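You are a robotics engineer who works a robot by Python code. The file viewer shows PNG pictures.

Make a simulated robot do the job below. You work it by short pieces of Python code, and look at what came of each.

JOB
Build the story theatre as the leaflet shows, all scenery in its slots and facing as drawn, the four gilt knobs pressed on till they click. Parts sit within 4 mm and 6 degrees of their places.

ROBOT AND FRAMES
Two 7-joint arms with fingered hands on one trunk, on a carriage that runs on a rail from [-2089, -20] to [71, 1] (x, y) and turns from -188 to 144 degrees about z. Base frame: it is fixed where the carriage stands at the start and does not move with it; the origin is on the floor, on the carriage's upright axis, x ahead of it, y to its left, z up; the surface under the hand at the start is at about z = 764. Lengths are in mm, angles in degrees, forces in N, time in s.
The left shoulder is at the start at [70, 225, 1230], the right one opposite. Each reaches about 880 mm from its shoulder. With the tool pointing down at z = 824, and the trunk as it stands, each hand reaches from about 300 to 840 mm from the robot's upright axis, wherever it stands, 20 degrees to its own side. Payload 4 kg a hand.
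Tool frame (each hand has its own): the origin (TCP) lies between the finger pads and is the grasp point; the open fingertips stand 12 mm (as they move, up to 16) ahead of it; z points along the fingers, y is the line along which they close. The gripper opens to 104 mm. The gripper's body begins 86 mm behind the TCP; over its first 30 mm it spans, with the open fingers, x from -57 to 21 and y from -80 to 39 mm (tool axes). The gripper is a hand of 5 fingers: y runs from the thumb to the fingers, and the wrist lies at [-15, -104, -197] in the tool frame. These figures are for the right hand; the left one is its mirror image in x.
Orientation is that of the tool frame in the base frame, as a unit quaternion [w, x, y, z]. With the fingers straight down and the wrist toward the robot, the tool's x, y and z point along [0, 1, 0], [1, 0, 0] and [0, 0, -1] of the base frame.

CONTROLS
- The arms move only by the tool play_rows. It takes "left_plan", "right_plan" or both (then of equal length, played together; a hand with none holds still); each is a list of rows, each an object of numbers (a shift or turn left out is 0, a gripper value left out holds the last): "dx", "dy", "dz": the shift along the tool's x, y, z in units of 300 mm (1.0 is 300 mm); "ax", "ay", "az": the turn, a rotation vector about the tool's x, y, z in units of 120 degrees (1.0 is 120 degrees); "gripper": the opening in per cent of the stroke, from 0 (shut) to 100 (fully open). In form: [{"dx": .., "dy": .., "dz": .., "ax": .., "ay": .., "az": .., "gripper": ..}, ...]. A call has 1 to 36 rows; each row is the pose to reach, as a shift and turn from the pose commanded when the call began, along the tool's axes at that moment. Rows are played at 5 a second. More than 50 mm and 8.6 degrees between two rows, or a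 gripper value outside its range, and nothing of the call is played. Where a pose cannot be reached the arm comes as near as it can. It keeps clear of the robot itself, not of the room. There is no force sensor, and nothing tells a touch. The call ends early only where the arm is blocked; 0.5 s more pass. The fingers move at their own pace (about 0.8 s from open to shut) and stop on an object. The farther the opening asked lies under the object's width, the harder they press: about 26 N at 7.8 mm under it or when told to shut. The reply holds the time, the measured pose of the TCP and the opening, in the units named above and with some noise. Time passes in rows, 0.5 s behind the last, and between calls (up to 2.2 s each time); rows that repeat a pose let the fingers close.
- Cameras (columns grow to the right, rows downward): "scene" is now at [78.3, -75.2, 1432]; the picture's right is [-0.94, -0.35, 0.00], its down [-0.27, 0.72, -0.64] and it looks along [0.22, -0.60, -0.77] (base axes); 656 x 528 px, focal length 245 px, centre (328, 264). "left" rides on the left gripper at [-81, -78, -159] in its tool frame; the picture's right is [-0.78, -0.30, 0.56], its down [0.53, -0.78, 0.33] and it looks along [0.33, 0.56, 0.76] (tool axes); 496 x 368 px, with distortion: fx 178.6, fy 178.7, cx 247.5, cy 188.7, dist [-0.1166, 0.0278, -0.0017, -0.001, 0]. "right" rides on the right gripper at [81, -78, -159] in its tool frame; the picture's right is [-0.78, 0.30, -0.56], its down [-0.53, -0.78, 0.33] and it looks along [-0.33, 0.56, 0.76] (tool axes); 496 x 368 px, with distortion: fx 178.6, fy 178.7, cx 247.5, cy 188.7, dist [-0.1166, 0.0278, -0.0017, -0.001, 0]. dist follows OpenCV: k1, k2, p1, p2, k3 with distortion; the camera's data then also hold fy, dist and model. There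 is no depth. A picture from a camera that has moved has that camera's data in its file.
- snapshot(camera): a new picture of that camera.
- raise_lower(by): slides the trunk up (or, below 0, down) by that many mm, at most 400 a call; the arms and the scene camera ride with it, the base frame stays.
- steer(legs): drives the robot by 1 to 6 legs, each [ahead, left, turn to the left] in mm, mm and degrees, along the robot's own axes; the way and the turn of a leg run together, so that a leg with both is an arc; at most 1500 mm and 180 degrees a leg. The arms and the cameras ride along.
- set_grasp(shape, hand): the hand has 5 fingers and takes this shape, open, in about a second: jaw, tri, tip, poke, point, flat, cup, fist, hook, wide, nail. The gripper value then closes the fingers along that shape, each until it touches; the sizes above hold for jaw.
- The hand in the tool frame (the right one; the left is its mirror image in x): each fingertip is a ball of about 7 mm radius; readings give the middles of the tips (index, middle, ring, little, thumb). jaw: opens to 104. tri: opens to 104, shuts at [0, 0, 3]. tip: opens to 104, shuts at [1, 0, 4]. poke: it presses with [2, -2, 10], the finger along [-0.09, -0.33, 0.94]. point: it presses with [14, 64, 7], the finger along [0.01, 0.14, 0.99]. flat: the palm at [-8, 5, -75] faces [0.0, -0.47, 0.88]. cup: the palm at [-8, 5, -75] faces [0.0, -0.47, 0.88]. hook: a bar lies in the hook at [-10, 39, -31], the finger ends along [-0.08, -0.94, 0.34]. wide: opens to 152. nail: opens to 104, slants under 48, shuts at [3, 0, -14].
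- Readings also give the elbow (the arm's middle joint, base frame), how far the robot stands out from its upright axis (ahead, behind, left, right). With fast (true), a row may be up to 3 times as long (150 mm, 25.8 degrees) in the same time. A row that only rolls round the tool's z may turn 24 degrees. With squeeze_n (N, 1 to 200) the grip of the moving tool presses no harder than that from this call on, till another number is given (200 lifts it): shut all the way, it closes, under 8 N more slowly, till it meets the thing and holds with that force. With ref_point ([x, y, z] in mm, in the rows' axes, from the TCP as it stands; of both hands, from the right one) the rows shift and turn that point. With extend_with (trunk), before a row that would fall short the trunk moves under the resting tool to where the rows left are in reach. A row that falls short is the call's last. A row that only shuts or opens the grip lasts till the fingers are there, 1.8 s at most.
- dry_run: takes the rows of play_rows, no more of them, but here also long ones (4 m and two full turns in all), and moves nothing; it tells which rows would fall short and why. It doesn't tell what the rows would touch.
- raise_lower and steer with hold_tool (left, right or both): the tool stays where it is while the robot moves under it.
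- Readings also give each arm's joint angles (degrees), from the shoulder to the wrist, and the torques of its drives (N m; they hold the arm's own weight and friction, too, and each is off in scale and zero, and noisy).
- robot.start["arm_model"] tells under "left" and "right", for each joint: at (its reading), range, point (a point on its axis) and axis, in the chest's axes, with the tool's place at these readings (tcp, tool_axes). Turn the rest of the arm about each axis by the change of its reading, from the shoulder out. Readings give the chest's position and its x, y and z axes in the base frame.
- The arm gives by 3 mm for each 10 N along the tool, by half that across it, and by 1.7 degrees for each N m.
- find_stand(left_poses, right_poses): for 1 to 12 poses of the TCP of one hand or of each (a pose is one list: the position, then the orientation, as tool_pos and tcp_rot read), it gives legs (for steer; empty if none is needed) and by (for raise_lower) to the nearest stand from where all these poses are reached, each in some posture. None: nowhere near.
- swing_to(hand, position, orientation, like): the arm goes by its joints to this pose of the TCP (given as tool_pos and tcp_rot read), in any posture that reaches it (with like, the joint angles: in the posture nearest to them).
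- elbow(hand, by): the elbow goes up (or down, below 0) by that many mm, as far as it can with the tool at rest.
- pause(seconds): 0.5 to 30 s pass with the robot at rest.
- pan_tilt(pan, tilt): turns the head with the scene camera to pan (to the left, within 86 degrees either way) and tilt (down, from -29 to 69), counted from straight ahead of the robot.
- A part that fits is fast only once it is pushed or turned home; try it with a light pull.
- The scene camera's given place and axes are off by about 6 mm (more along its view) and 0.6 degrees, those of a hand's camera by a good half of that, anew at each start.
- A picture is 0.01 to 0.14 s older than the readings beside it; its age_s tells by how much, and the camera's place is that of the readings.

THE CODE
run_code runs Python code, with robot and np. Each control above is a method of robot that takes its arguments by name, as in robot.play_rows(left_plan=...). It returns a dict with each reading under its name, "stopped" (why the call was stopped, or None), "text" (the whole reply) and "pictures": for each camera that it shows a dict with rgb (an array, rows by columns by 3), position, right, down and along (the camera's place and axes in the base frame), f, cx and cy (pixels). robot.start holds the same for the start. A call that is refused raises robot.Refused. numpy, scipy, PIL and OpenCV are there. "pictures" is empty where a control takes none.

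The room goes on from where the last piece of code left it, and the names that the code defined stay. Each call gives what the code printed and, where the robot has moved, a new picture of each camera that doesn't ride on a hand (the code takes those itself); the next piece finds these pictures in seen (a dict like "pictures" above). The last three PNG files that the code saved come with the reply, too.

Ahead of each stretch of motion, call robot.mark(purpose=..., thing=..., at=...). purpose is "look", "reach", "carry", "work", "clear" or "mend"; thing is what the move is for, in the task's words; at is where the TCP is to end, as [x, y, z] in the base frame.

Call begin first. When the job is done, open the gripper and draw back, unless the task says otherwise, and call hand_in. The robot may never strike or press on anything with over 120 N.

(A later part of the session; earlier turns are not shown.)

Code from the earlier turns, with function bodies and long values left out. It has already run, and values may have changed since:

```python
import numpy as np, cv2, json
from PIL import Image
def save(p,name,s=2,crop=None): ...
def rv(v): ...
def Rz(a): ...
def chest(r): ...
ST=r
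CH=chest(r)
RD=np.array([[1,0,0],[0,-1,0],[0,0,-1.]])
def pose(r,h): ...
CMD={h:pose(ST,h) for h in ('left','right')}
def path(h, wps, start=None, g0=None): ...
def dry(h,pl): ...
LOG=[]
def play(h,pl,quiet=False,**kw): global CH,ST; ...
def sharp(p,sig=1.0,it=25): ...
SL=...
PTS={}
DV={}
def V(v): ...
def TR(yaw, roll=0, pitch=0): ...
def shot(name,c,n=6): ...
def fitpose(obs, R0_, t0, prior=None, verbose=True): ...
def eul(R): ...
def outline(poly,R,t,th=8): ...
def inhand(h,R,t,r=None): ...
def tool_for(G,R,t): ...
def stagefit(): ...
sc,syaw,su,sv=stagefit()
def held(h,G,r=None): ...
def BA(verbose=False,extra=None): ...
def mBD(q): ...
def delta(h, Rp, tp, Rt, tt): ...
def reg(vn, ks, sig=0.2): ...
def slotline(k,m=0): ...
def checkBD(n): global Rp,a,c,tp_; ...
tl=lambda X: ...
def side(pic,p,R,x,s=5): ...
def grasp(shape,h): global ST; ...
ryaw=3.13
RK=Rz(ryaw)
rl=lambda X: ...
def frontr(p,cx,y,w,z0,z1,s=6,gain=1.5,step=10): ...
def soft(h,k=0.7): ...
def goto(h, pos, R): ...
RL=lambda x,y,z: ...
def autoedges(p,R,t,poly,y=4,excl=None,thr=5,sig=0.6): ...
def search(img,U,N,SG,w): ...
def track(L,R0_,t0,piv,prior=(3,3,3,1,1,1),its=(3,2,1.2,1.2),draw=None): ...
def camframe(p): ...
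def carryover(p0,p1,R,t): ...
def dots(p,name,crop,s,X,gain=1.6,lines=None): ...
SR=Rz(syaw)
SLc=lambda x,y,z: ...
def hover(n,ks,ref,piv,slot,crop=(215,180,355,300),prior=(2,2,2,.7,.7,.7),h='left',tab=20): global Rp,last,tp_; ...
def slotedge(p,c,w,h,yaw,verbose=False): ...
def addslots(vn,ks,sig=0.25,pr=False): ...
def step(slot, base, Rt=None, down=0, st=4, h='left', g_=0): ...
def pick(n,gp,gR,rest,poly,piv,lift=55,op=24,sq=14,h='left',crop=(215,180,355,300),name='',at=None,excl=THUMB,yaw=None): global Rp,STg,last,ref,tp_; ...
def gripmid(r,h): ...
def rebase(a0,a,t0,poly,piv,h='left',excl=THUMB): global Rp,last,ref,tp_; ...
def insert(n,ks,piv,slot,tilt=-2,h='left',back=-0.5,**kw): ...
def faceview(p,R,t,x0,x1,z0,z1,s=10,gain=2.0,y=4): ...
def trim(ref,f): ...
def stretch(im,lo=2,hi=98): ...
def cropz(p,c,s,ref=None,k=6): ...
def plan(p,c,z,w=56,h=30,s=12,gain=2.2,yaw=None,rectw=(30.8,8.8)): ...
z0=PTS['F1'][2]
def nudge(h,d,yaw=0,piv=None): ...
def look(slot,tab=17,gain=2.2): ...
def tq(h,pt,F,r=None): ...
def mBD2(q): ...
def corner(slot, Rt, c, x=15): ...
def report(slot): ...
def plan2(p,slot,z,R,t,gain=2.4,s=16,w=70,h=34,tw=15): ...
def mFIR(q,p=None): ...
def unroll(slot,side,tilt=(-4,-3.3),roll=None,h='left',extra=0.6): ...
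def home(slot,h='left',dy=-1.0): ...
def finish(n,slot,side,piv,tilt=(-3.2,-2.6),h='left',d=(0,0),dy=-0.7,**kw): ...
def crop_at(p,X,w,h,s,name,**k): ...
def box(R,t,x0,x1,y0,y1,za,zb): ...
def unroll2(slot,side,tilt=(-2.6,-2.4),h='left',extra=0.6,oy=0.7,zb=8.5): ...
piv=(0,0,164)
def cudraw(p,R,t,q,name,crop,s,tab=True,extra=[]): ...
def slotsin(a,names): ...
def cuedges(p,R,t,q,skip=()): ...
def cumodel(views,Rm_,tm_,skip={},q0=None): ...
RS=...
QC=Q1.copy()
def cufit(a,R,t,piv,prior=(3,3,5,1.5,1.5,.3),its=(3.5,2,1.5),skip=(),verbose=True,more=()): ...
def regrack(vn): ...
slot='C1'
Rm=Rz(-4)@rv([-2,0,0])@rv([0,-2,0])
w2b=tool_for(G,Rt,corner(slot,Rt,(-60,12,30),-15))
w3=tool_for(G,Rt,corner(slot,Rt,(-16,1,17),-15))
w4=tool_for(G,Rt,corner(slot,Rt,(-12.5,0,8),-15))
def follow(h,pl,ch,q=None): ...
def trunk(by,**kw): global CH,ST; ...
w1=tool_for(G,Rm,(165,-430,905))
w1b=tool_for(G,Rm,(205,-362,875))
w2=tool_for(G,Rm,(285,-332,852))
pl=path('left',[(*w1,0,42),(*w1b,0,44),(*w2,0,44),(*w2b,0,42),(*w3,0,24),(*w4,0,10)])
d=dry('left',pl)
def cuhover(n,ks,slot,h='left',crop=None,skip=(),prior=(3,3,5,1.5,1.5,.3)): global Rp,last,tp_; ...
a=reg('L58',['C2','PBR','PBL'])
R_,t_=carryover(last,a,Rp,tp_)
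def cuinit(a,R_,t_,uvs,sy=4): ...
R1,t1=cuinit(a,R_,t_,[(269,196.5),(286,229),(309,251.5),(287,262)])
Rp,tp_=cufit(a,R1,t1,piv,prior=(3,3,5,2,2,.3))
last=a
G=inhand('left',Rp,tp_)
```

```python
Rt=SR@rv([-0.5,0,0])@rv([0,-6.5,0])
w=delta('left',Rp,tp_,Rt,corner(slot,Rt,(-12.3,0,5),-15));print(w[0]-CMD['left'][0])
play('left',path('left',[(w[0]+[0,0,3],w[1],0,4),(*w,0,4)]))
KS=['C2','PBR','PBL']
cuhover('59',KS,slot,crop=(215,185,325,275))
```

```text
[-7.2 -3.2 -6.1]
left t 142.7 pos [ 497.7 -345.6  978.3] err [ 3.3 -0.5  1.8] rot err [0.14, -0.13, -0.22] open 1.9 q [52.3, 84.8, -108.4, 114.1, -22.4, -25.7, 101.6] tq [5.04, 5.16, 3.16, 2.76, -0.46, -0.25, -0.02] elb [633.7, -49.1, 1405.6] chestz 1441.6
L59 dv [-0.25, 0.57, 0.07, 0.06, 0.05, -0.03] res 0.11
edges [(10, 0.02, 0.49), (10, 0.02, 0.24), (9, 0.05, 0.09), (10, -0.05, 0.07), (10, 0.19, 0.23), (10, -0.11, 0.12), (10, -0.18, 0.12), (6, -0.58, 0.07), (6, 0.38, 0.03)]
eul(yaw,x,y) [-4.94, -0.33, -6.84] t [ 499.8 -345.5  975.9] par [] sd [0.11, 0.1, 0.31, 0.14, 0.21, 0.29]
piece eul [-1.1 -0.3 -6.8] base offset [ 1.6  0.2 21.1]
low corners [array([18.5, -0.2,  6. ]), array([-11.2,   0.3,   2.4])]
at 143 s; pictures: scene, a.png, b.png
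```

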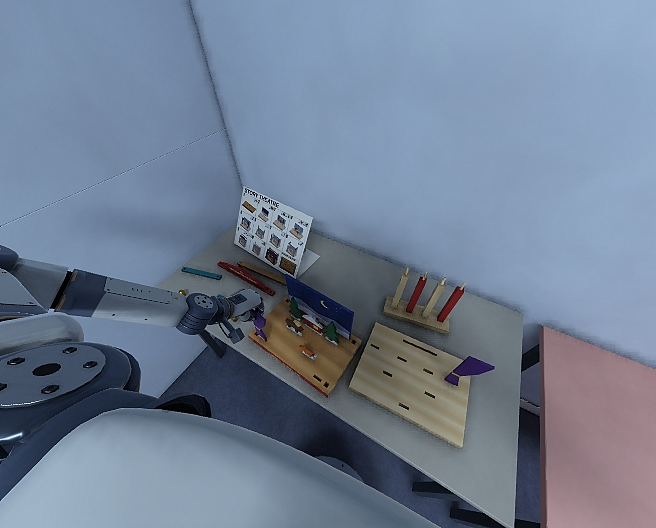

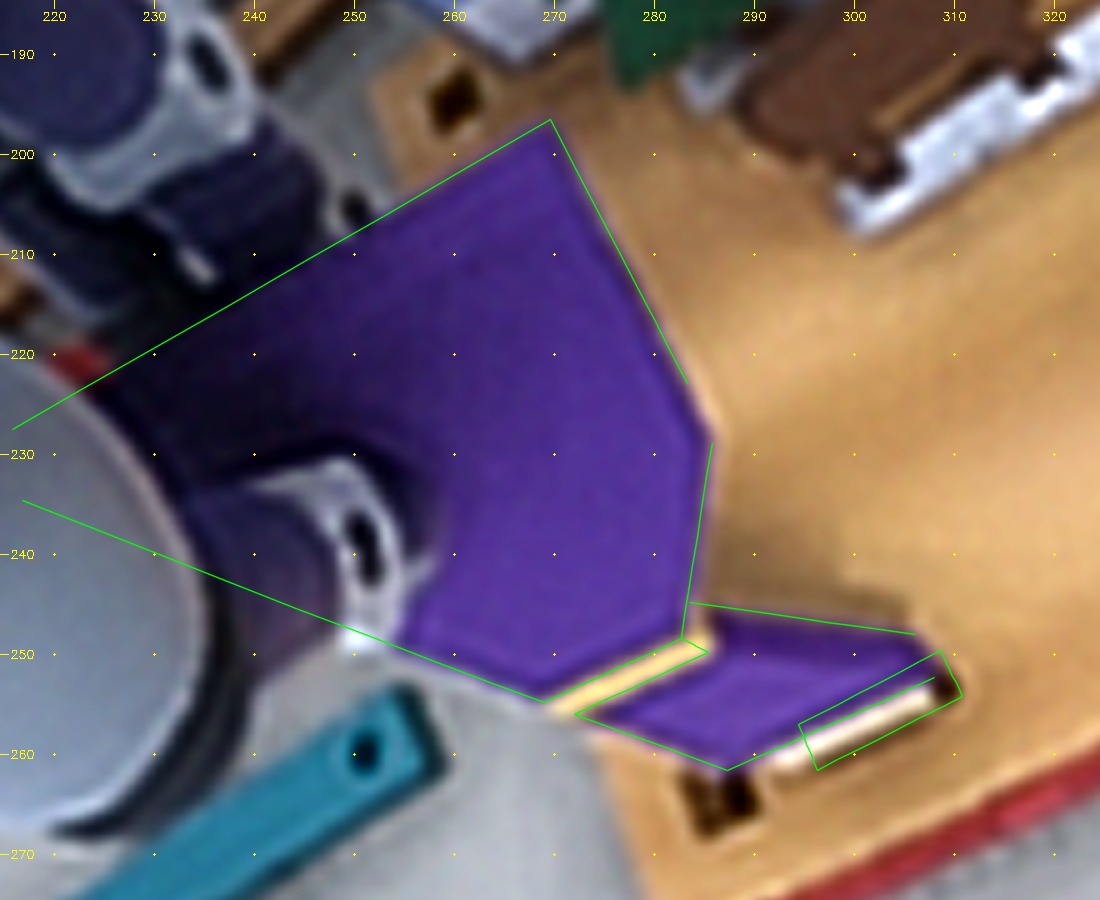

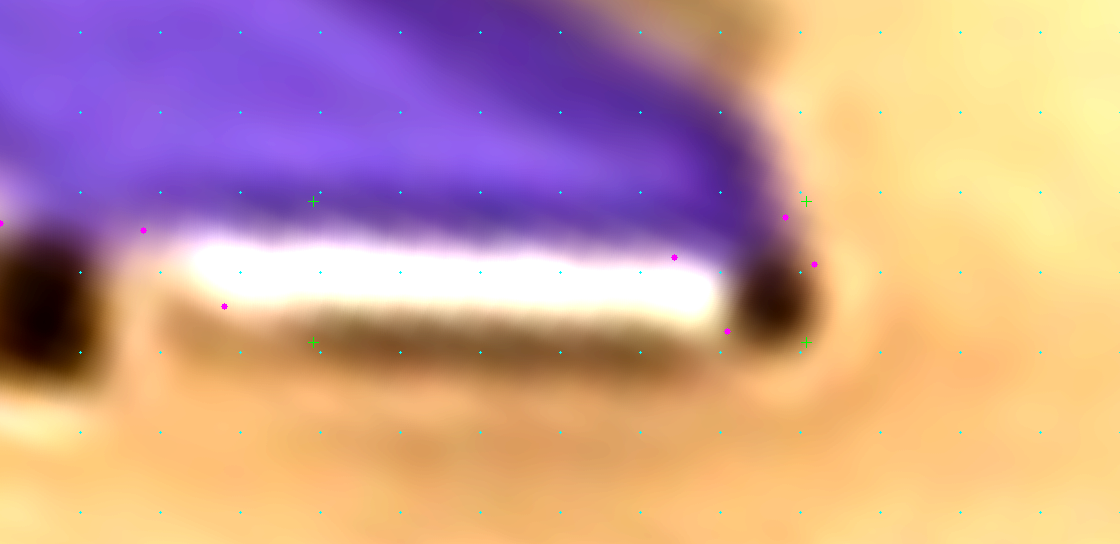

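```python
w=nudge('left',(-2.2,0,-5.0));play('left',path('left',[(*w,0,2.6)]))
cuhover('60',KS,slot,crop=(215,185,325,275))
```

```text
left t 143.6 pos [ 494.6 -344.4  974.7] err [2.4 0.5 3.2] rot err [0.02, -0.13, -0.23] open 1.4 q [51.7, 84.2, -108.4, 114.0, -23.5, -26.4, 102.6] tq [4.81, 5.06, 3.48, 2.41, -0.55, -0.25, 0.04] elb [636.4, -55.0, 1404.3] chestz 1441.6
L60 dv [-0.09, 0.4, 0.03, 0.03, 0.01, -0.05] res 0.09
edges [(10, 0.01, 0.31), (9, -0.07, 0.23), (9, 0.08, 0.08), (10, -0.05, 0.03), (10, 0.28, 0.28), (10, -0.15, 0.17), (10, -0.2, 0.13), (6, -0.61, 0.09), (6, 0.42, 0.03)]
eul(yaw,x,y) [-9.96, -0.86, -6.9] t [ 496.3 -343.1  972.7] par [] sd [0.1, 0.11, 0.28, 0.14, 0.21, 0.3]
piece eul [-6.1 -0.9 -6.9] base offset [-2.2 -0.9 17.8]
low corners [array([14.6, -2.9,  2.8]), array([-15. ,   0.2,  -0.8])]
at 144 s; pictures: scene, a.png, b.png
```

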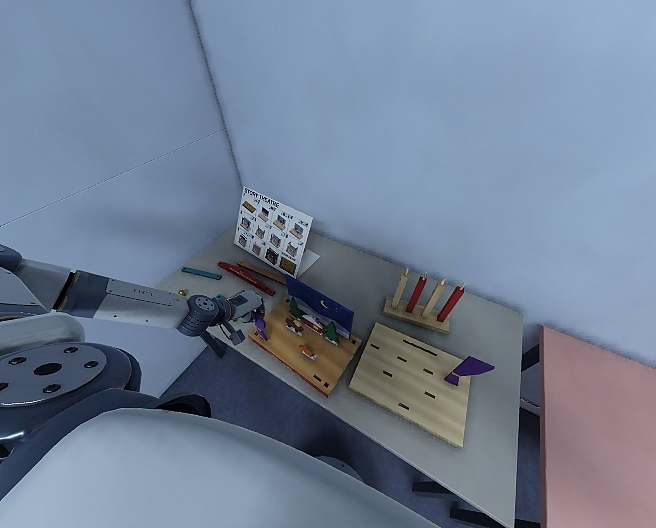

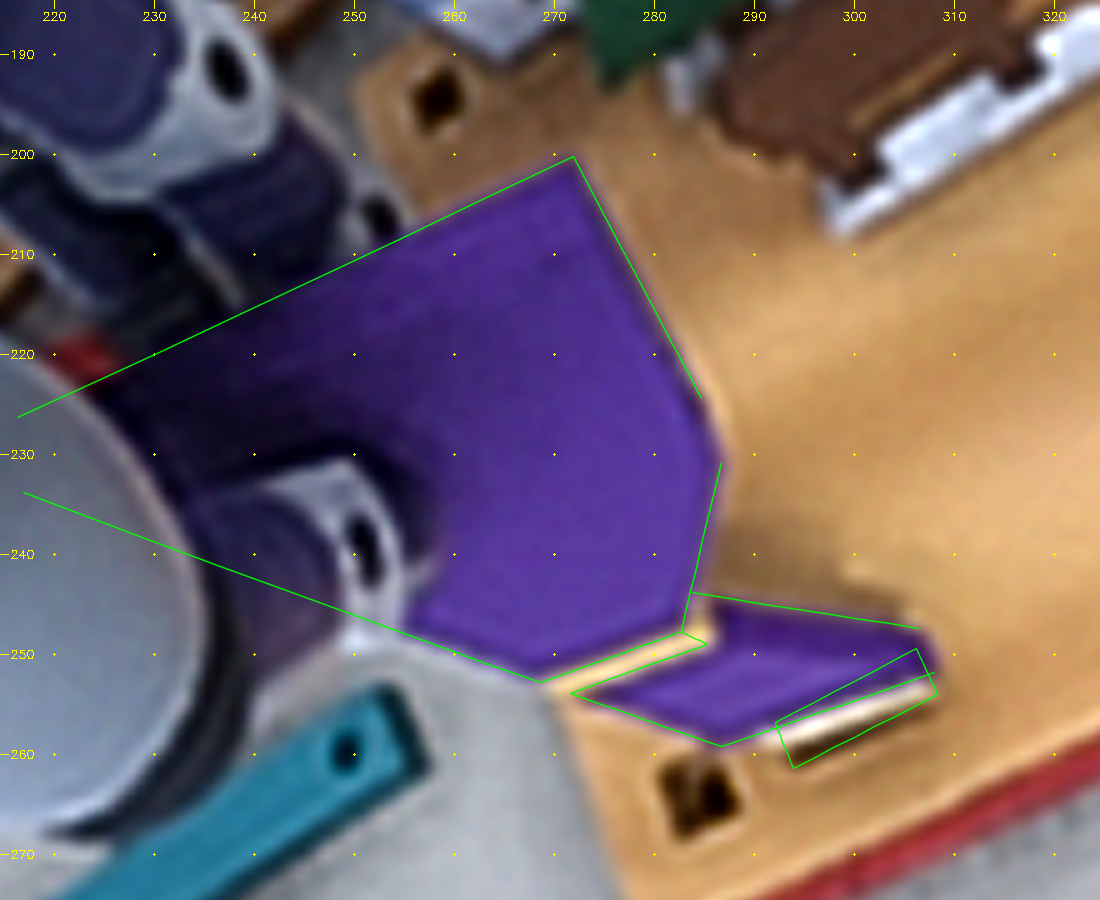

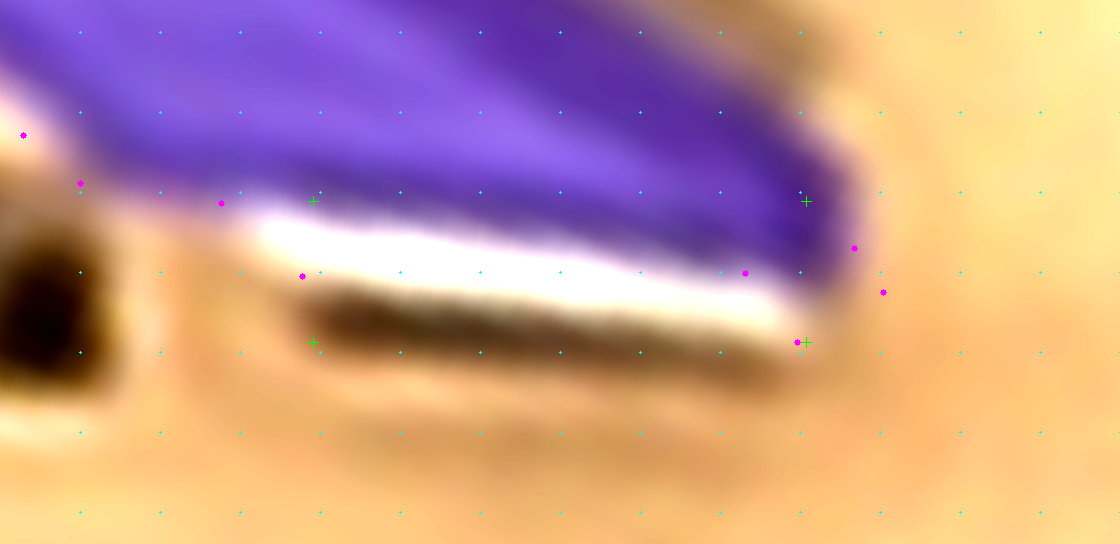

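```python
Ra=SR@rv([-0.6,0,0])@rv([0,-6.5,0])
w=delta('left',Rp,tp_,Ra,corner(slot,Ra,(-14.2,0.1,-0.8),-15));print(w[0]-CMD['left'][0])
play('left',path('left',[(w[0]+[0,0,0.5],w[1],0,4),(w[0]-[0,0,2.0],w[1],0,4)]));print(ST['left_fingertips'])
cuhover('61',KS,slot,crop=(215,185,325,275))
```

```text
[ 1.8 -1.9  0.1]
left t 144.4 pos [ 495.4 -347.8  972.9] err [ 1.4 -1.   3.3] rot err [0.06, 0.21, 0.05] open 1.8 q [51.2, 83.0, -108.1, 114.5, -19.4, -31.6, 104.1] tq [4.57, 5.2, 3.16, 3.21, -0.72, -0.2, 0.05] elb [632.3, -54.5, 1401.2] chestz 1441.6
[[-7.9, 6.6, 4.0], [11.1, 7.2, 4.4], [26.5, -3.6, -66.6], [37.0, -6.0, -71.5], [2.9, -10.0, 2.5]]
L61 dv [0.03, 0.2, -0.09, 0.03, -0.0, -0.01] res 0.04
edges [(10, -0.12, 0.37), (10, -0.04, 0.35), (10, 0.07, 0.15), (10, -0.06, 0.08), (10, 0.18, 0.27), (10, -0.15, 0.13), (10, -0.13, 0.13), (6, -0.56, 0.11), (6, 0.5, 0.06)]
eul(yaw,x,y) [-3.42, -0.61, -6.36] t [ 497.5 -345.4  969.9] par [] sd [0.1, 0.11, 0.3, 0.15, 0.2, 0.3]
piece eul [ 0.4 -0.6 -6.4] base offset [-2.  -0.2 14.9]
low corners [array([14.8, -0.3, -0.4]), array([-15. ,  -0.5,  -3.7])]
at 144 s; pictures: scene, a.png, b.png
```

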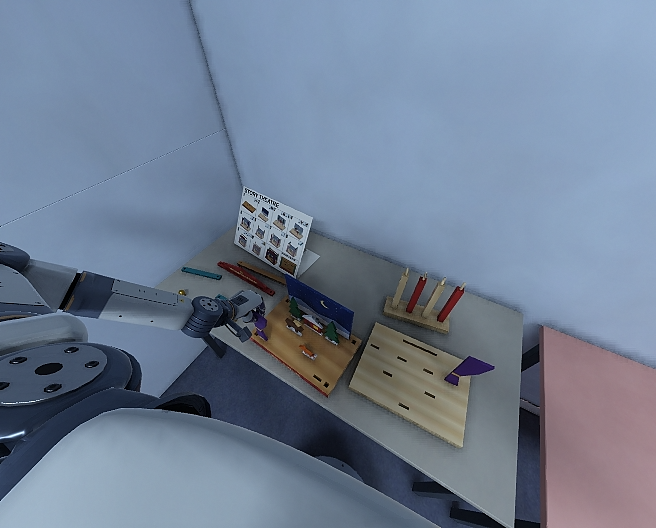

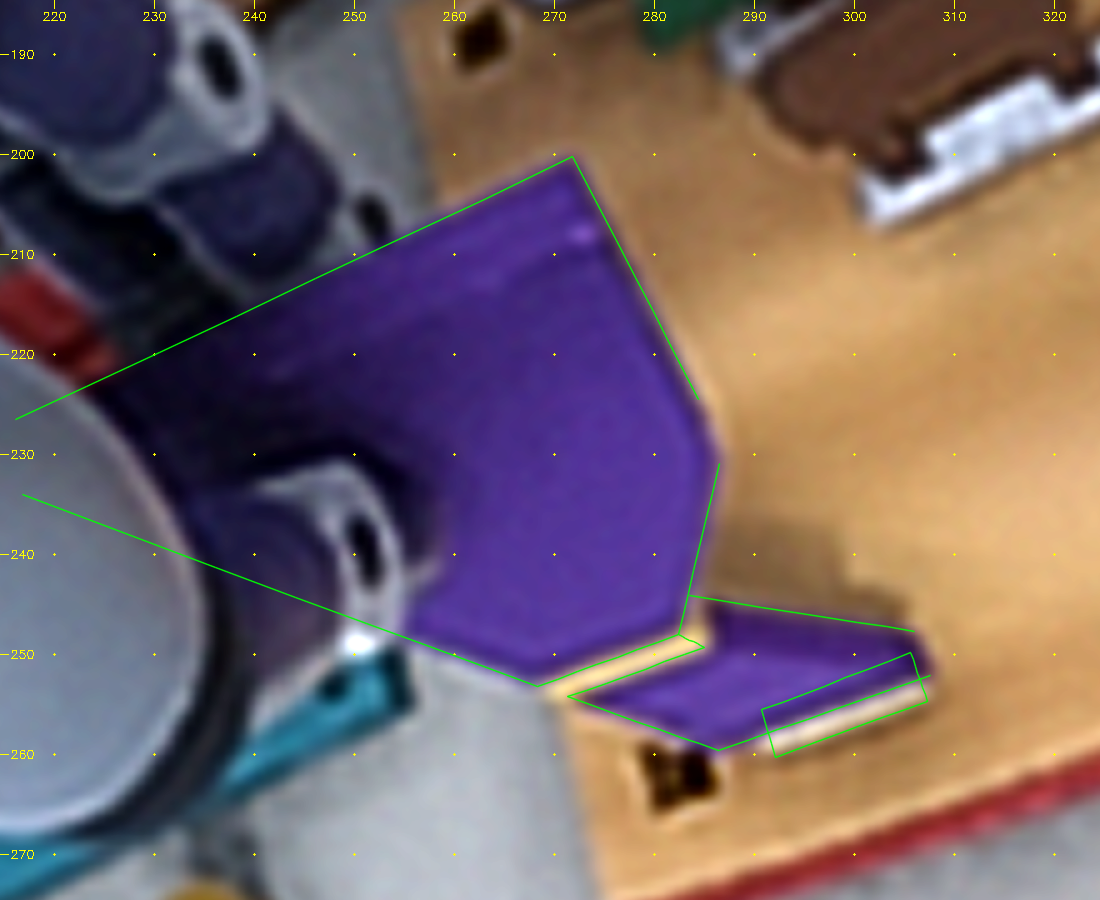

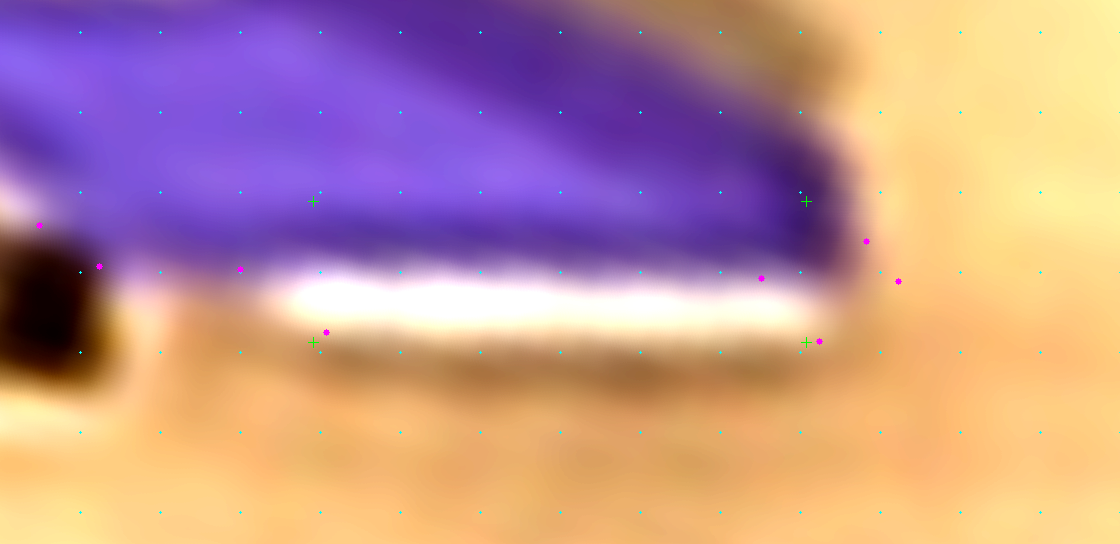

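```python
unroll2(slot,-1,tilt=(-0.5,-0.3),extra=0.5,oy=0.0,zb=8.5);print(ST['left_fingertips'])
cuhover('62',KS,slot,crop=(215,185,325,275))
```

```text
left t 146.3 pos [ 515.6 -348.8  964. ] err [ 1.2 -0.2  1. ] rot err [0.09, -0.29, -0.15] open 1.6 q [49.3, 84.3, -105.6, 108.3, -25.8, -19.7, 114.3] tq [4.85, 5.4, 3.47, 2.32, -0.29, -0.28, -0.01] elb [632.4, -52.6, 1402.7] chestz 1441.6
[[-7.9, 6.6, 4.0], [11.1, 7.2, 4.4], [26.5, -3.6, -66.6], [37.0, -6.0, -71.5], [1.4, -9.6, 2.9]]
L62 dv [0.48, 0.87, -0.12, 0.08, -0.08, -0.02] res 0.15
edges [(10, 0.04, 0.31), (9, -0.09, 0.23), (10, 0.07, 0.15), (10, -0.07, 0.1), (10, 0.18, 0.25), (10, -0.1, 0.26), (10, -0.05, 0.14), (6, -0.65, 0.15), (6, 0.46, 0.05)]
eul(yaw,x,y) [-3.23, -0.96, -0.03] t [ 517.  -346.   962.4] par [] sd [0.08, 0.11, 0.3, 0.12, 0.2, 0.3]
piece eul [ 0.6 -1.  -0. ] base offset [-0.6 -0.7  6.4]
low corners [array([ 14.4,  -0.8, -10.6]), array([-15.6,  -1.1, -10.6])]
at 146 s; pictures: scene, a.png, b.png
```

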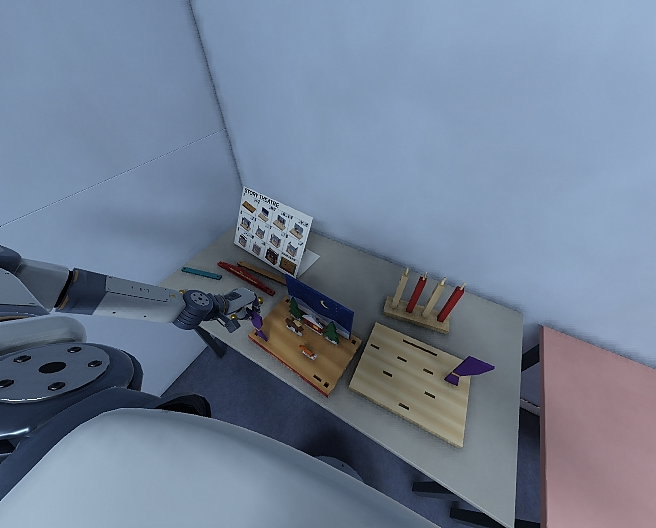

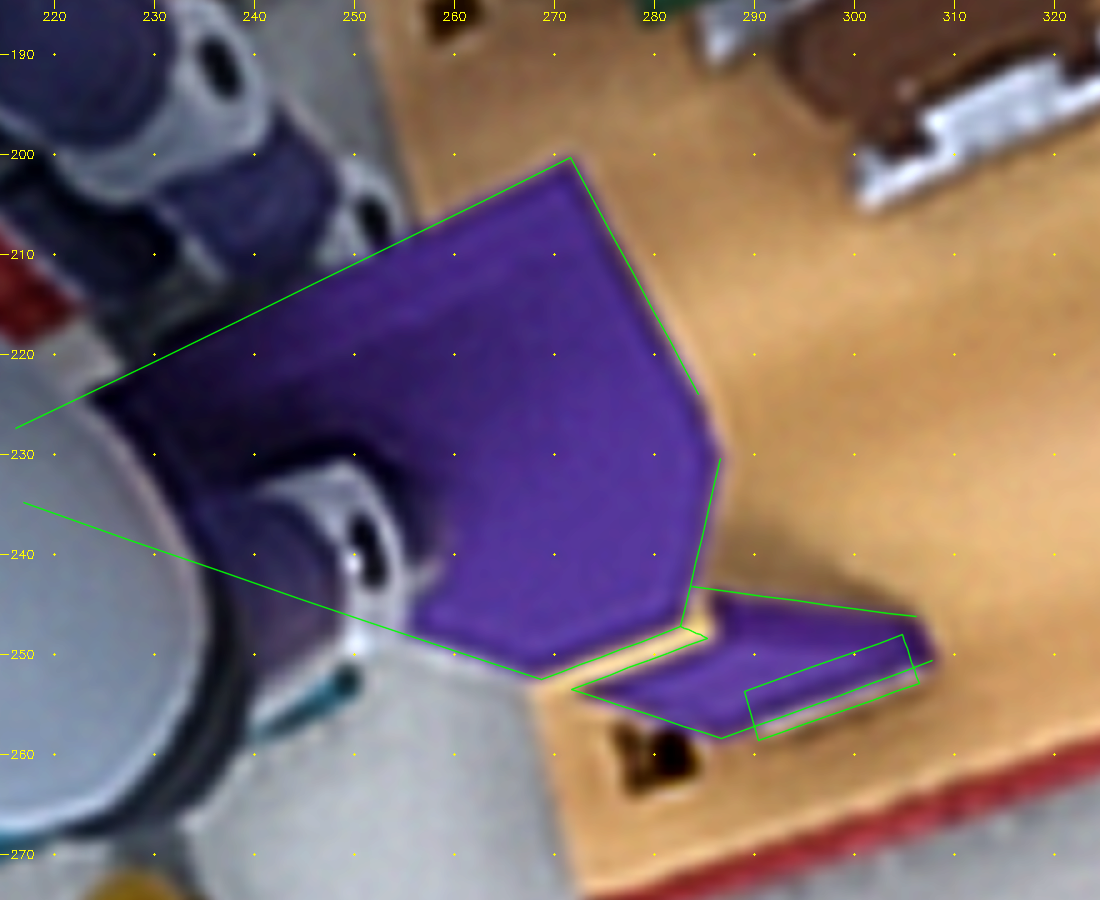

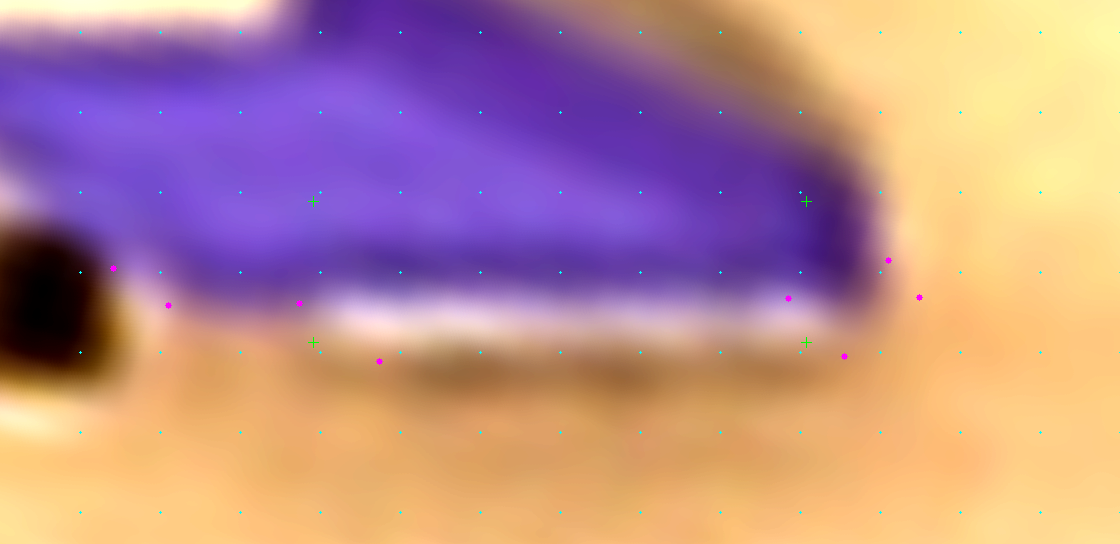

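```python
w=nudge('left',(0.3,-1.8,-8.8));play('left',path('left',[(*w,0,4.5)]));print(ST['left_fingertips'])
cuhover('63',KS,slot,crop=(215,185,325,275))
```

```text
left t 147.2 pos [ 515.  -350.4  958.7] err [0.4 0.  4.5] rot err [-0.03, -0.29, -0.15] open 1.9 q [48.4, 83.1, -105.2, 106.9, -27.5, -19.8, 116.0] tq [2.92, 4.87, 2.03, 1.33, -0.2, -0.02, -0.03] elb [633.6, -56.8, 1395.7] chestz 1440.4
[[-7.4, 5.7, 4.2], [10.9, 6.3, 3.3], [26.5, -3.6, -66.6], [37.0, -6.0, -71.5], [2.0, -10.2, 1.9]]
L63 dv [-0.7, 0.72, 0.75, 0.03, 0.18, -0.04] res 0.16
edges [(10, 0.04, 0.35), (10, -0.1, 0.24), (9, 0.02, 0.08), (10, -0.07, 0.11), (10, 0.14, 0.25), (10, -0.03, 0.24), (10, -0.04, 0.11), (6, -0.51, 0.09), (6, 0.57, 0.03)]
eul(yaw,x,y) [-2.25, -0.18, 0.08] t [ 517.5 -348.5  956.1] par [] sd [0.08, 0.11, 0.31, 0.12, 0.2, 0.3]
piece eul [ 1.6 -0.2  0.1] base offset [-0.2 -0.9  0.1]
low corners [array([ 14.8,  -0.6, -17. ]), array([-15.2,  -1.4, -16.9])]
at 147 s; pictures: scene, a.png, b.png
```

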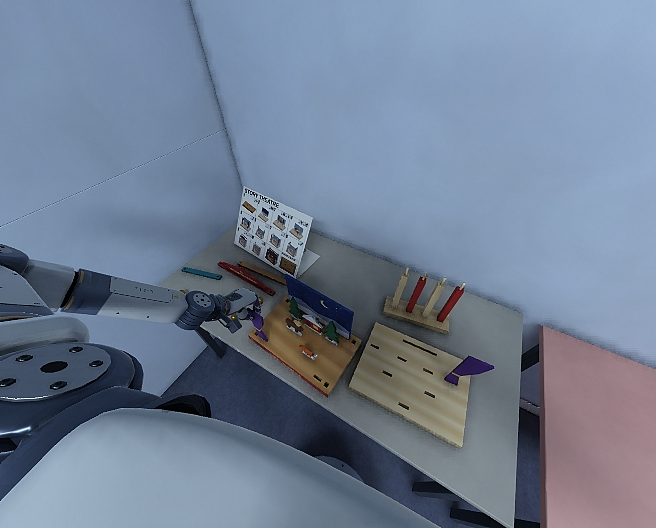

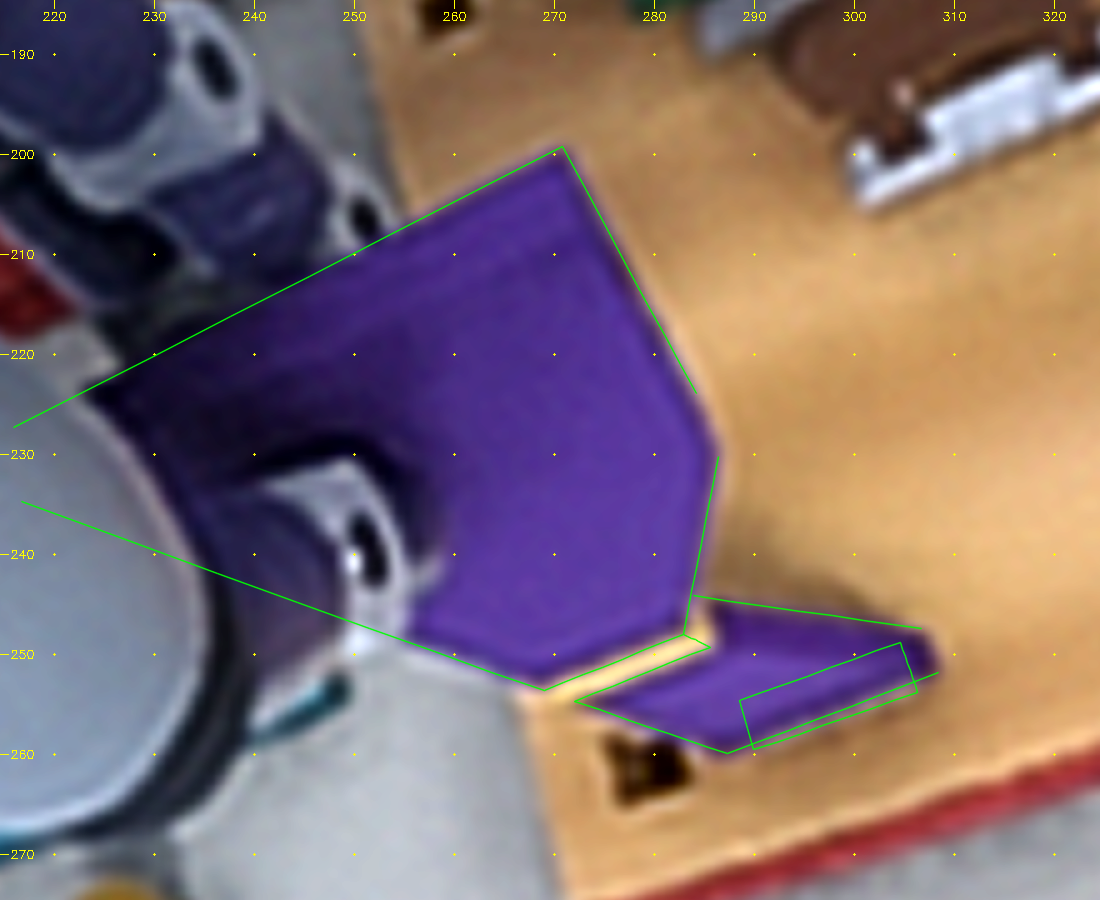

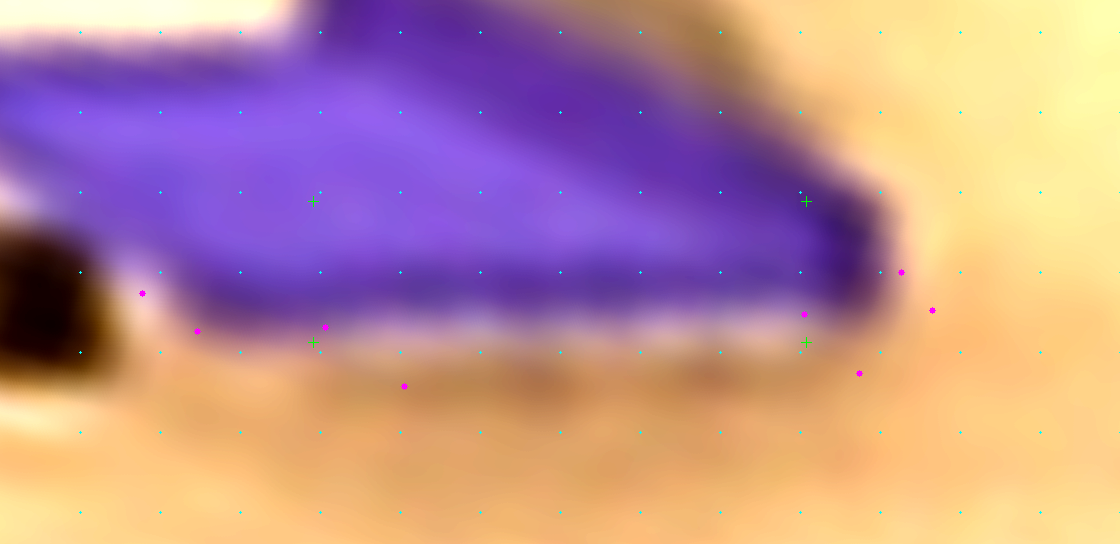

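```python
r=shot('R64','right',8);s=shot('S64','scene',8)
rest2=RL(-119.3,68.8,0.7);print(slotsin(r,RS))
r=regrack('R64');al=V('L57l')
R2,t2=cufit(r,RK,rest2,(0,0,0),prior=(2,2,2,3,3,.3),more=(V('R49'),V('S50')));print(rl(t2),eul(RK.T@R2))
for r0 in(0,-6,-10):
  for dz in(0,-60,-110):
    gR=TR(ryaw,r0,4);gp=RL(-120,67.5,168);hv=gp+[0,0,45];ch=(CH[0]+[0,0,dz],CH[1])
    G2=(gR.T@RK,gR.T@(rest2-gp));FL=Rz(180)
    W=[(hv,gR),(gp,gR),(gp+[0,0,50],gR),tool_for(G2,Rz(60),(0,-490,850)),tool_for(G2,Rz(130),(130,-400,850)),tool_for(G2,SR@rv([0,-5,0])@FL,PTS['C2']+[-60,5,50]),tool_for(G2,SR@rv([0,-6.5,0])@FL,PTS['C2']+[0,0,20]),tool_for(G2,SR@FL,PTS['C2'])]
    o=follow('right',path('right',[(*w,0) for w in W]),ch);print(r0,dz,[(int(a[2]) if a[1]<1 else -int(a[1])) for a in o][::2],o[-1][0])
```

```text
{'f1': ([42.7, 69.9], np.float64(32.0), np.float64(8.4)), 'f2': ([-47.1, 69.5], np.float64(31.3), np.float64(8.5)), 'mo': ([72.5, 139.6], np.float64(31.6), np.float64(8.3)), 'co': ([-67.1, 139.6], np.float64(32.1), np.float64(7.8)), 'fx': ([-2.3, 209.6], np.float64(31.5), np.float64(7.5)), 'c1': ([142.2, 69.9], np.float64(31.5), np.float64(8.6))}
R64 4 [ 0.2 -0.1  0.1 -0.  -0.1  0. ]
edges [(10, 0.0, 0.05), (10, -0.07, 0.06), (10, 0.06, 0.03), (10, 0.05, 0.04), (10, -0.07, 0.14), (10, 0.07, 0.03), (10, -0.01, 0.07), (6, -0.22, 0.02), (6, 0.4, 0.06), (10, 0.17, 0.08), (10, 0.1, 0.13), (10, -0.01, 0.03), (10, 0.01, 0.05), (10, 0.0, 0.11), (10, 0.09, 0.1), (10, 0.01, 0.04), (6, -0.1, 0.04), (6, 0.31, 0.04), (10, 0.05, 0.04), (10, -0.04, 0.03), (10, -0.07, 0.05), (10, 0.04, 0.05), (10, 0.07, 0.11), (10, 0.16, 0.07), (10, 0.1, 0.11), (6, 0.01, 0.04), (6, 0.02, 0.05)]
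eul(yaw,x,y) [2.94, -0.07, 0.1] t [-111.4 -544.3  790.7] par [] sd [0.09, 0.08, 0.36, 0.16, 0.17, 0.3]
[-120.    68.9    1.7] [-0.2 -0.1  0.1]
0 0 [5, 7, 13, 23, 35, 42, 35, 34, 34, 35, 37, 40, 43, 46, 39, 33, 28, 23, 18, 3] [  48.9  -19.8  -78.5   40.    83.9  -91.9 -113.4]
0 -60 [6, 6, 9, 17, 28, 34, 28, 27, 27, 28, 30, 33, 37, 41, 38, 32, 26, 21, 20, 7] [  53.6  -15.6  -79.1   53.    89.6  -94.5 -103.8]
0 -110 [9, 6, 8, 12, 3, -30, 3, 3, 3, 3, -4, -20, -41, -65, -93, -121, -148, -176, -218, -275] [ -63.   144.    47.   122.9  161.   -39.1 -134.3]
-6 0 [5, 6, 13, 23, 36, 42, 35, 33, 32, 32, 34, 36, 39, 43, 47, 41, 35, 29, 22, 8] [  48.7  -14.5  -80.3   48.2   87.6  -87.1 -114. ]
-6 -60 [6, 5, 9, 17, 28, 34, 28, 26, 25, 26, 27, 29, 33, 37, 42, 39, 33, 28, 24, 11] [  53.8  -11.1  -80.6   59.5   92.5  -89.1 -105.3]
-6 -110 [8, 5, 7, 12, -8, -37, -5, -1, 3, -1, -7, -19, -36, -59, -86, -112, -138, -166, -209, -270] [ -63.   144.    42.2  133.3  161.   -16.7 -140.5]
-10 0 [5, 6, 12, 22, 36, 42, 35, 32, 31, 31, 32, 34, 37, 40, 45, 46, 40, 33, 25, 11] [  49.1  -11.4  -82.    52.6   90.6  -83.3 -115.2]
-10 -60 [6, 4, 8, 17, 29, 34, 28, 25, 24, 24, 25, 27, 30, 34, 39, 44, 38, 32, 27, 14] [  54.    -8.3  -81.7   63.2   94.6  -85.3 -106.9]
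-10 -110 [8, 5, 7, 11, -15, -43, -12, -8, -6, -6, -10, -19, -35, -56, -81, -107, -132, -163, -204, -264] [ -63.   144.    42.   133.7  161.   -15.6 -142.5]
at 147 s; pictures: none, as the robot has not moved
```

```python
print(slotsin(V('S64'),RS));print(DV['R64'],DV['L57l'],DV['L57g'])
print('stage in S64',{k:np.round(SR.T@(slotedge(V('S64'),PTS[k],*SL[k][2:4],syaw)[0]-PTS[k]),1).tolist() for k in('C2','PFR','PBR')})
gR=TR(ryaw,-8,4);rest2=RL(-120.2,68.9,0.7);gp=RL(-121,67.6,168.5);hv=gp+[0,0,45]
G2=(gR.T@RK,gR.T@(rest2-gp))
W=[(hv+[-30,20,40],gR),(hv,gR),(gp,gR),(gp+[0,0,50],gR),tool_for(G2,Rz(60),(0,-490,850)),tool_for(G2,Rz(130),(130,-400,850)),tool_for(G2,SR@rv([0,-5,0])@FL,PTS['C2']+[-60,5,50]),tool_for(G2,SR@rv([0,-6.5,0])@FL,PTS['C2']+[0,0,20]),tool_for(G2,SR@FL,PTS['C2'])]
pl=path('right',[(*w,30) for w in W]);print(len(pl),dry('right',pl))
```

```text
{'f1': ([44.3, 68.9], np.float64(31.5), np.float64(7.6)), 'f2': ([-45.6, 68.5], np.float64(32.7), np.float64(7.9)), 'mo': ([74.3, 139.1], np.float64(31.6), np.float64(8.7)), 'co': ([-66.1, 138.5], np.float64(32.0), np.float64(9.2)), 'fx': ([-1.5, 208.5], np.float64(32.0), np.float64(8.9)), 'c1': ([144.4, 69.2], np.float64(31.0), np.float64(8.4))}
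[ 0.2 -0.1  0.1 -0.  -0.1  0. ] [ 1.  -0.7 -0.3 -0.1 -0.2  0. ] [ 0.7 -0.5 -0.4 -0.1 -0.1  0. ]
stage in S64 {'C2': [-0.2, 0.1, 0.0], 'PFR': [0.0, -0.1, 0.0], 'PBR': [0.1, 0.2, 0.0]}
40 every row is in reach
right fingertips at the last pose, as now bent (base frame): [[272.0, -273.0, 962.0], [289.0, -273.0, 963.0], [305.0, -275.0, 969.0], [317.0, -279.0, 990.0], [270.0, -390.0, 955.0]]
at 147 s; pictures: scene
```

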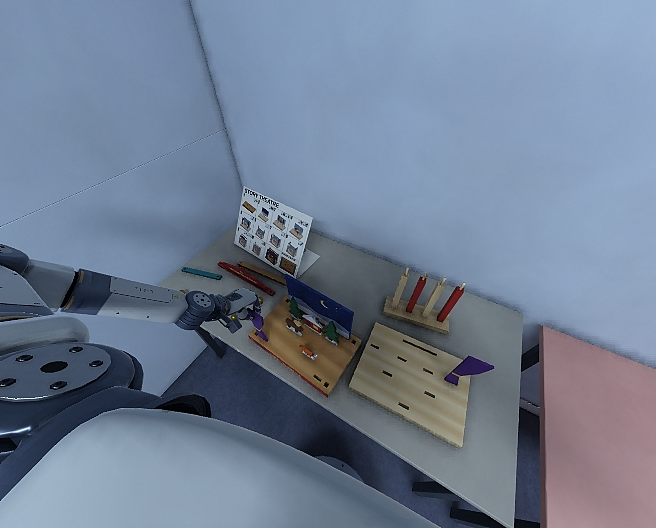

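```python
p,R=CMD['left'];p=p+[0,0,3]
pl1=path('left',[(p,R,17),(p+[0,0,42],R,17,22),(p+[25,-15,85],R,30,30)])
robot.mark(purpose="clear",thing="left curtain",at=[float(x) for x in pl1[-1][0]])
play('left',pl1,quiet=True);shot('L65','left',4)
robot.mark(purpose="reach",thing="right curtain",at=[float(x) for x in gp])
grasp('tri','right')
pl=path('right',[(hv+[-25,15,45],gR,32,45),(hv,gR,32,25)]);play('right',pl)
a=shot('R66','right',8);print(slotsin(a,RS));print(ST['right_fingertips'])
cudraw(a,RK,rest2,QC,'a.png',(160,185,270,275),10);save(V('L65'),'b.png',2)
```

```text
[[8.7, 58.5, 2.8], [-8.7, 58.7, 4.4], [-25.1, -7.0, -53.0], [-36.5, -9.1, -57.0], [-0.4, -59.3, 1.2]] 102.3
right t 153.3 pos [-112.3 -549.7 1002.8] err [ 0.  -4.   0.3] rot err [-0.03, -0.21, -0.08] open 33.2 q [11.2, 29.7, -29.6, 107.7, 1.5, -72.2, 36.7] tq [8.67, 5.86, 5.32, 7.19, -0.5, 0.53, 0.1] elb [-302.6, -181.5, 1147.7] chestz 1439.5
{'f1': ([43.9, 69.7], np.float64(31.8), np.float64(8.3)), 'f2': ([-45.8, 69.8], np.float64(31.6), np.float64(8.3)), 'co': ([-65.8, 139.8], np.float64(31.7), np.float64(8.2)), 'fx': ([-0.9, 209.5], np.float64(31.9), np.float64(8.5))}
[[9.1, 23.3, 4.1], [-7.6, 24.3, 4.3], [-24.8, -6.8, -54.8], [-36.0, -8.5, -61.5], [-0.6, -24.9, 3.9]]
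at 153 s; pictures: scene, a.png, b.png
```

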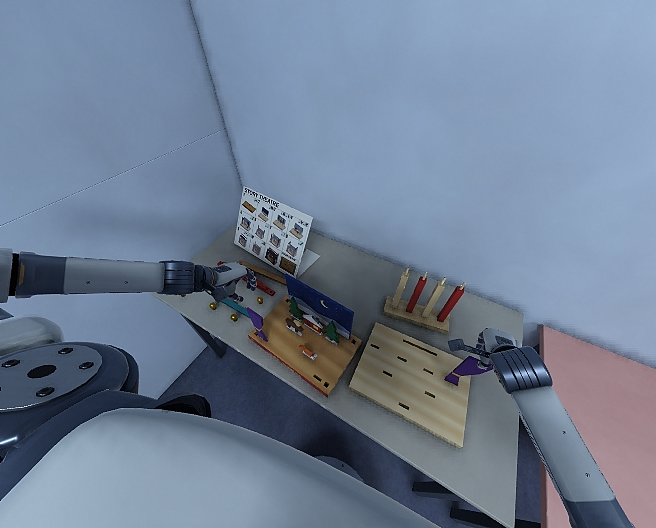

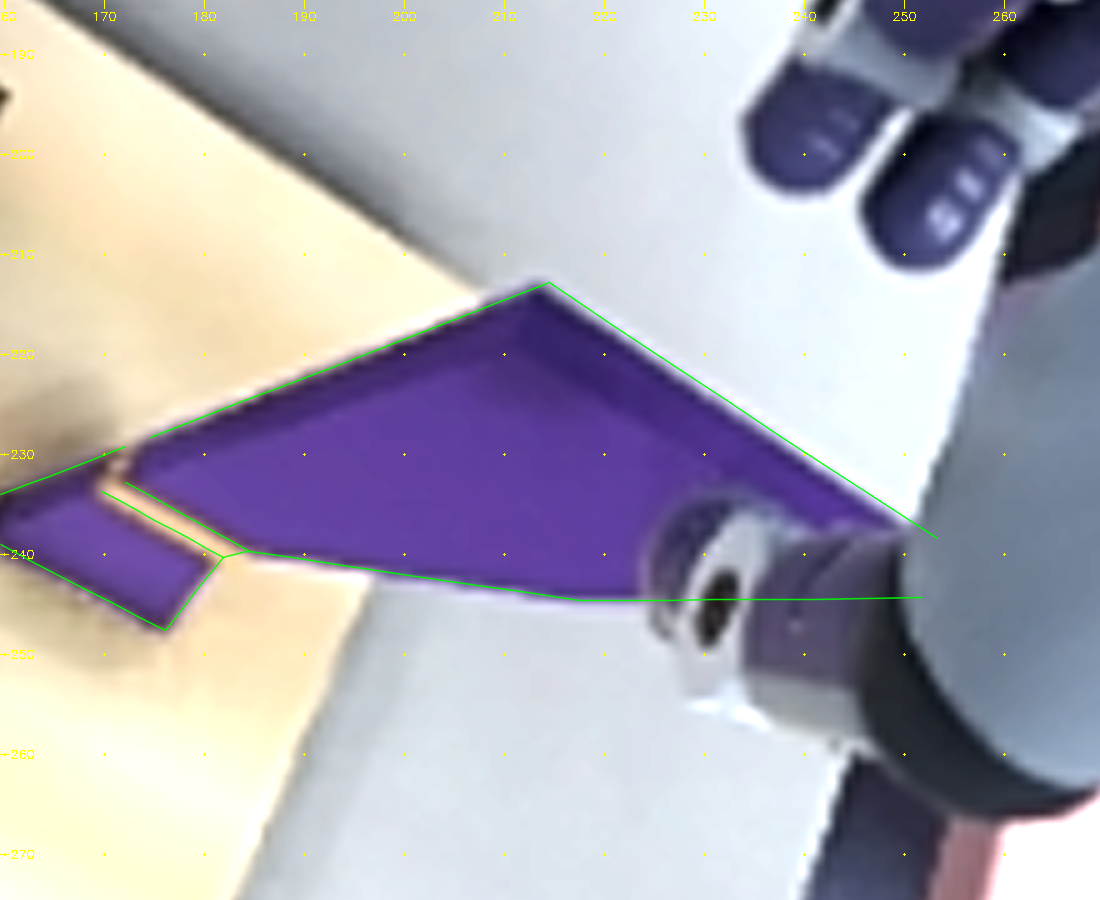

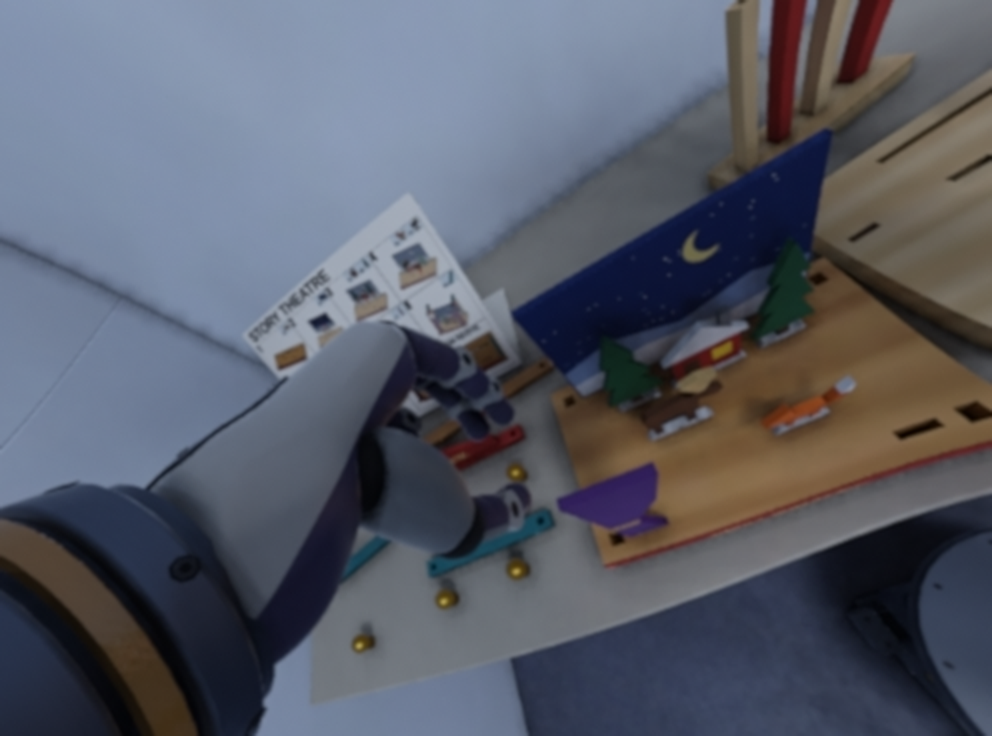

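```python
h='right';gp=RL(-120.8,67.8,168.5)
w=goto(h,gp+[0,-0.7,0],gR);play(h,path(h,[(*w,24,15)]))
play(h,path(h,[(None,None,0)]),squeeze_n=17);print(ST[h+'_fingertips']);STg=ST
shot('R67g',h,8)
robot.mark(purpose="carry",thing="right curtain",at=[float(x) for x in PTS['C2']+[0,0,168]])
p,R=CMD[h];play(h,path(h,[(p+[0,0,26],R,0,9),(p+[0,0,52],R,0,15)]));print(ST[h+'_fingertips'])
shot('R67l',h,8)
RS['c2']=(RL(-120,69,0),31)
ag=regrack('R67g');al=regrack('R67l');print(slotsin(al,RS))
Rg,tg=cufit(ag,RK,rest2,(0,0,0),prior=(2,2,2,.7,.7,.1));print(rl(tg),eul(RK.T@Rg))
R_,t_=carryover(ag,al,Rg,tg)
Rp,tp_=cufit(al,R_,t_,piv,prior=(3,3,5,2,2,.4),its=(5,3,1.5));print(rl(tp_),eul(RK.T@Rp));last=al
cudraw(ag,Rg,tg,QC,'b.png',(160,185,270,275),10);cudraw(al,Rp,tp_,QC,'a.png',(160,185,270,275),10)
```

```text
right t 154.6 pos [-112.3 -542.2  959.3] err [-0.2  0.   2.1] rot err [-0.15, -0.09, 0.01] open 24.1 q [8.5, 28.3, -30.7, 102.4, -2.6, -65.8, 38.5] tq [8.31, 5.26, 4.76, 7.28, -0.55, 0.4, 0.08] elb [-295.1, -165.2, 1142.6] chestz 1439.5
right t 156.1 pos [-112.5 -542.5  959.4] err [-0.4 -0.3  2.2] rot err [-0.06, 0.14, -0.12] open 5.3 q [8.5, 28.3, -30.7, 102.4, -2.6, -65.8, 38.5] tq [8.52, 5.16, 5.01, 7.0, -0.59, 0.53, 0.1] elb [-295.1, -165.2, 1142.6] chestz 1438.6
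[[8.5, 8.2, 4.5], [-8.3, 7.6, 4.4], [-25.4, -6.5, -58.8], [-37.4, -8.0, -63.6], [1.0, -9.5, 1.5]]
right t 157.5 pos [-115.4 -543.7 1011.3] err [-3.3 -1.5  2.1] rot err [-0.28, 0.14, -0.1] open 4.1 q [10.9, 30.6, -29.5, 109.7, 1.4, -73.7, 36.9] tq [9.54, 5.88, 5.27, 6.99, -0.47, 0.42, 0.03] elb [-308.6, -179.8, 1151.6] chestz 1438.5
[[8.1, 8.6, 3.4], [-8.3, 7.6, 4.4], [-25.6, -5.4, -65.2], [-37.4, -4.8, -70.5], [1.0, -9.5, 1.5]]
R67g 3 [-0.2  0.2  0.1  0.   0.   0. ]
R67l 4 [-0.2  0.1  0.1  0.   0.   0. ]
{'f1': ([44.1, 68.9], np.float64(32.0), np.float64(8.7)), 'f2': ([-45.6, 68.8], np.float64(31.7), np.float64(8.3)), 'co': ([-65.8, 139.0], np.float64(31.6), np.float64(8.0)), 'fx': ([-1.0, 208.9], np.float64(31.9), np.float64(8.5)), 'c2': ([-120.6, 68.5], np.float64(31.8), np.float64(8.5))}
edges [(10, 0.15, 0.1), (10, -0.04, 0.04), None, (2, 0.2, 0.85), (10, -0.05, 0.1), (10, 0.08, 0.03), (10, -0.02, 0.18), (6, -0.11, 0.07), (6, 0.03, 0.07)]
eul(yaw,x,y) [2.05, -0.67, -0.17] t [-110.3 -544.2  789.7] par [] sd [0.16, 0.19, 0.35, 0.21, 0.19, 0.1]
[-118.9   69.     0.7] [-1.1 -0.7 -0.2]
edges [(10, 0.03, 0.07), (10, 0.02, 0.05), None, (3, 0.45, 0.57), (10, -0.11, 0.12), (10, 0.02, 0.02), (10, 0.01, 0.11), (6, -0.09, 0.04), (6, 0.07, 0.04)]
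eul(yaw,x,y) [1.53, -0.19, -0.73] t [-112.9 -542.6 1006. ] par [] sd [0.15, 0.17, 0.34, 0.38, 0.33, 0.4]
[-119.4   70.1   53.1] [-1.6 -0.2 -0.7]
at 158 s; pictures: scene, b.png, a.png
```

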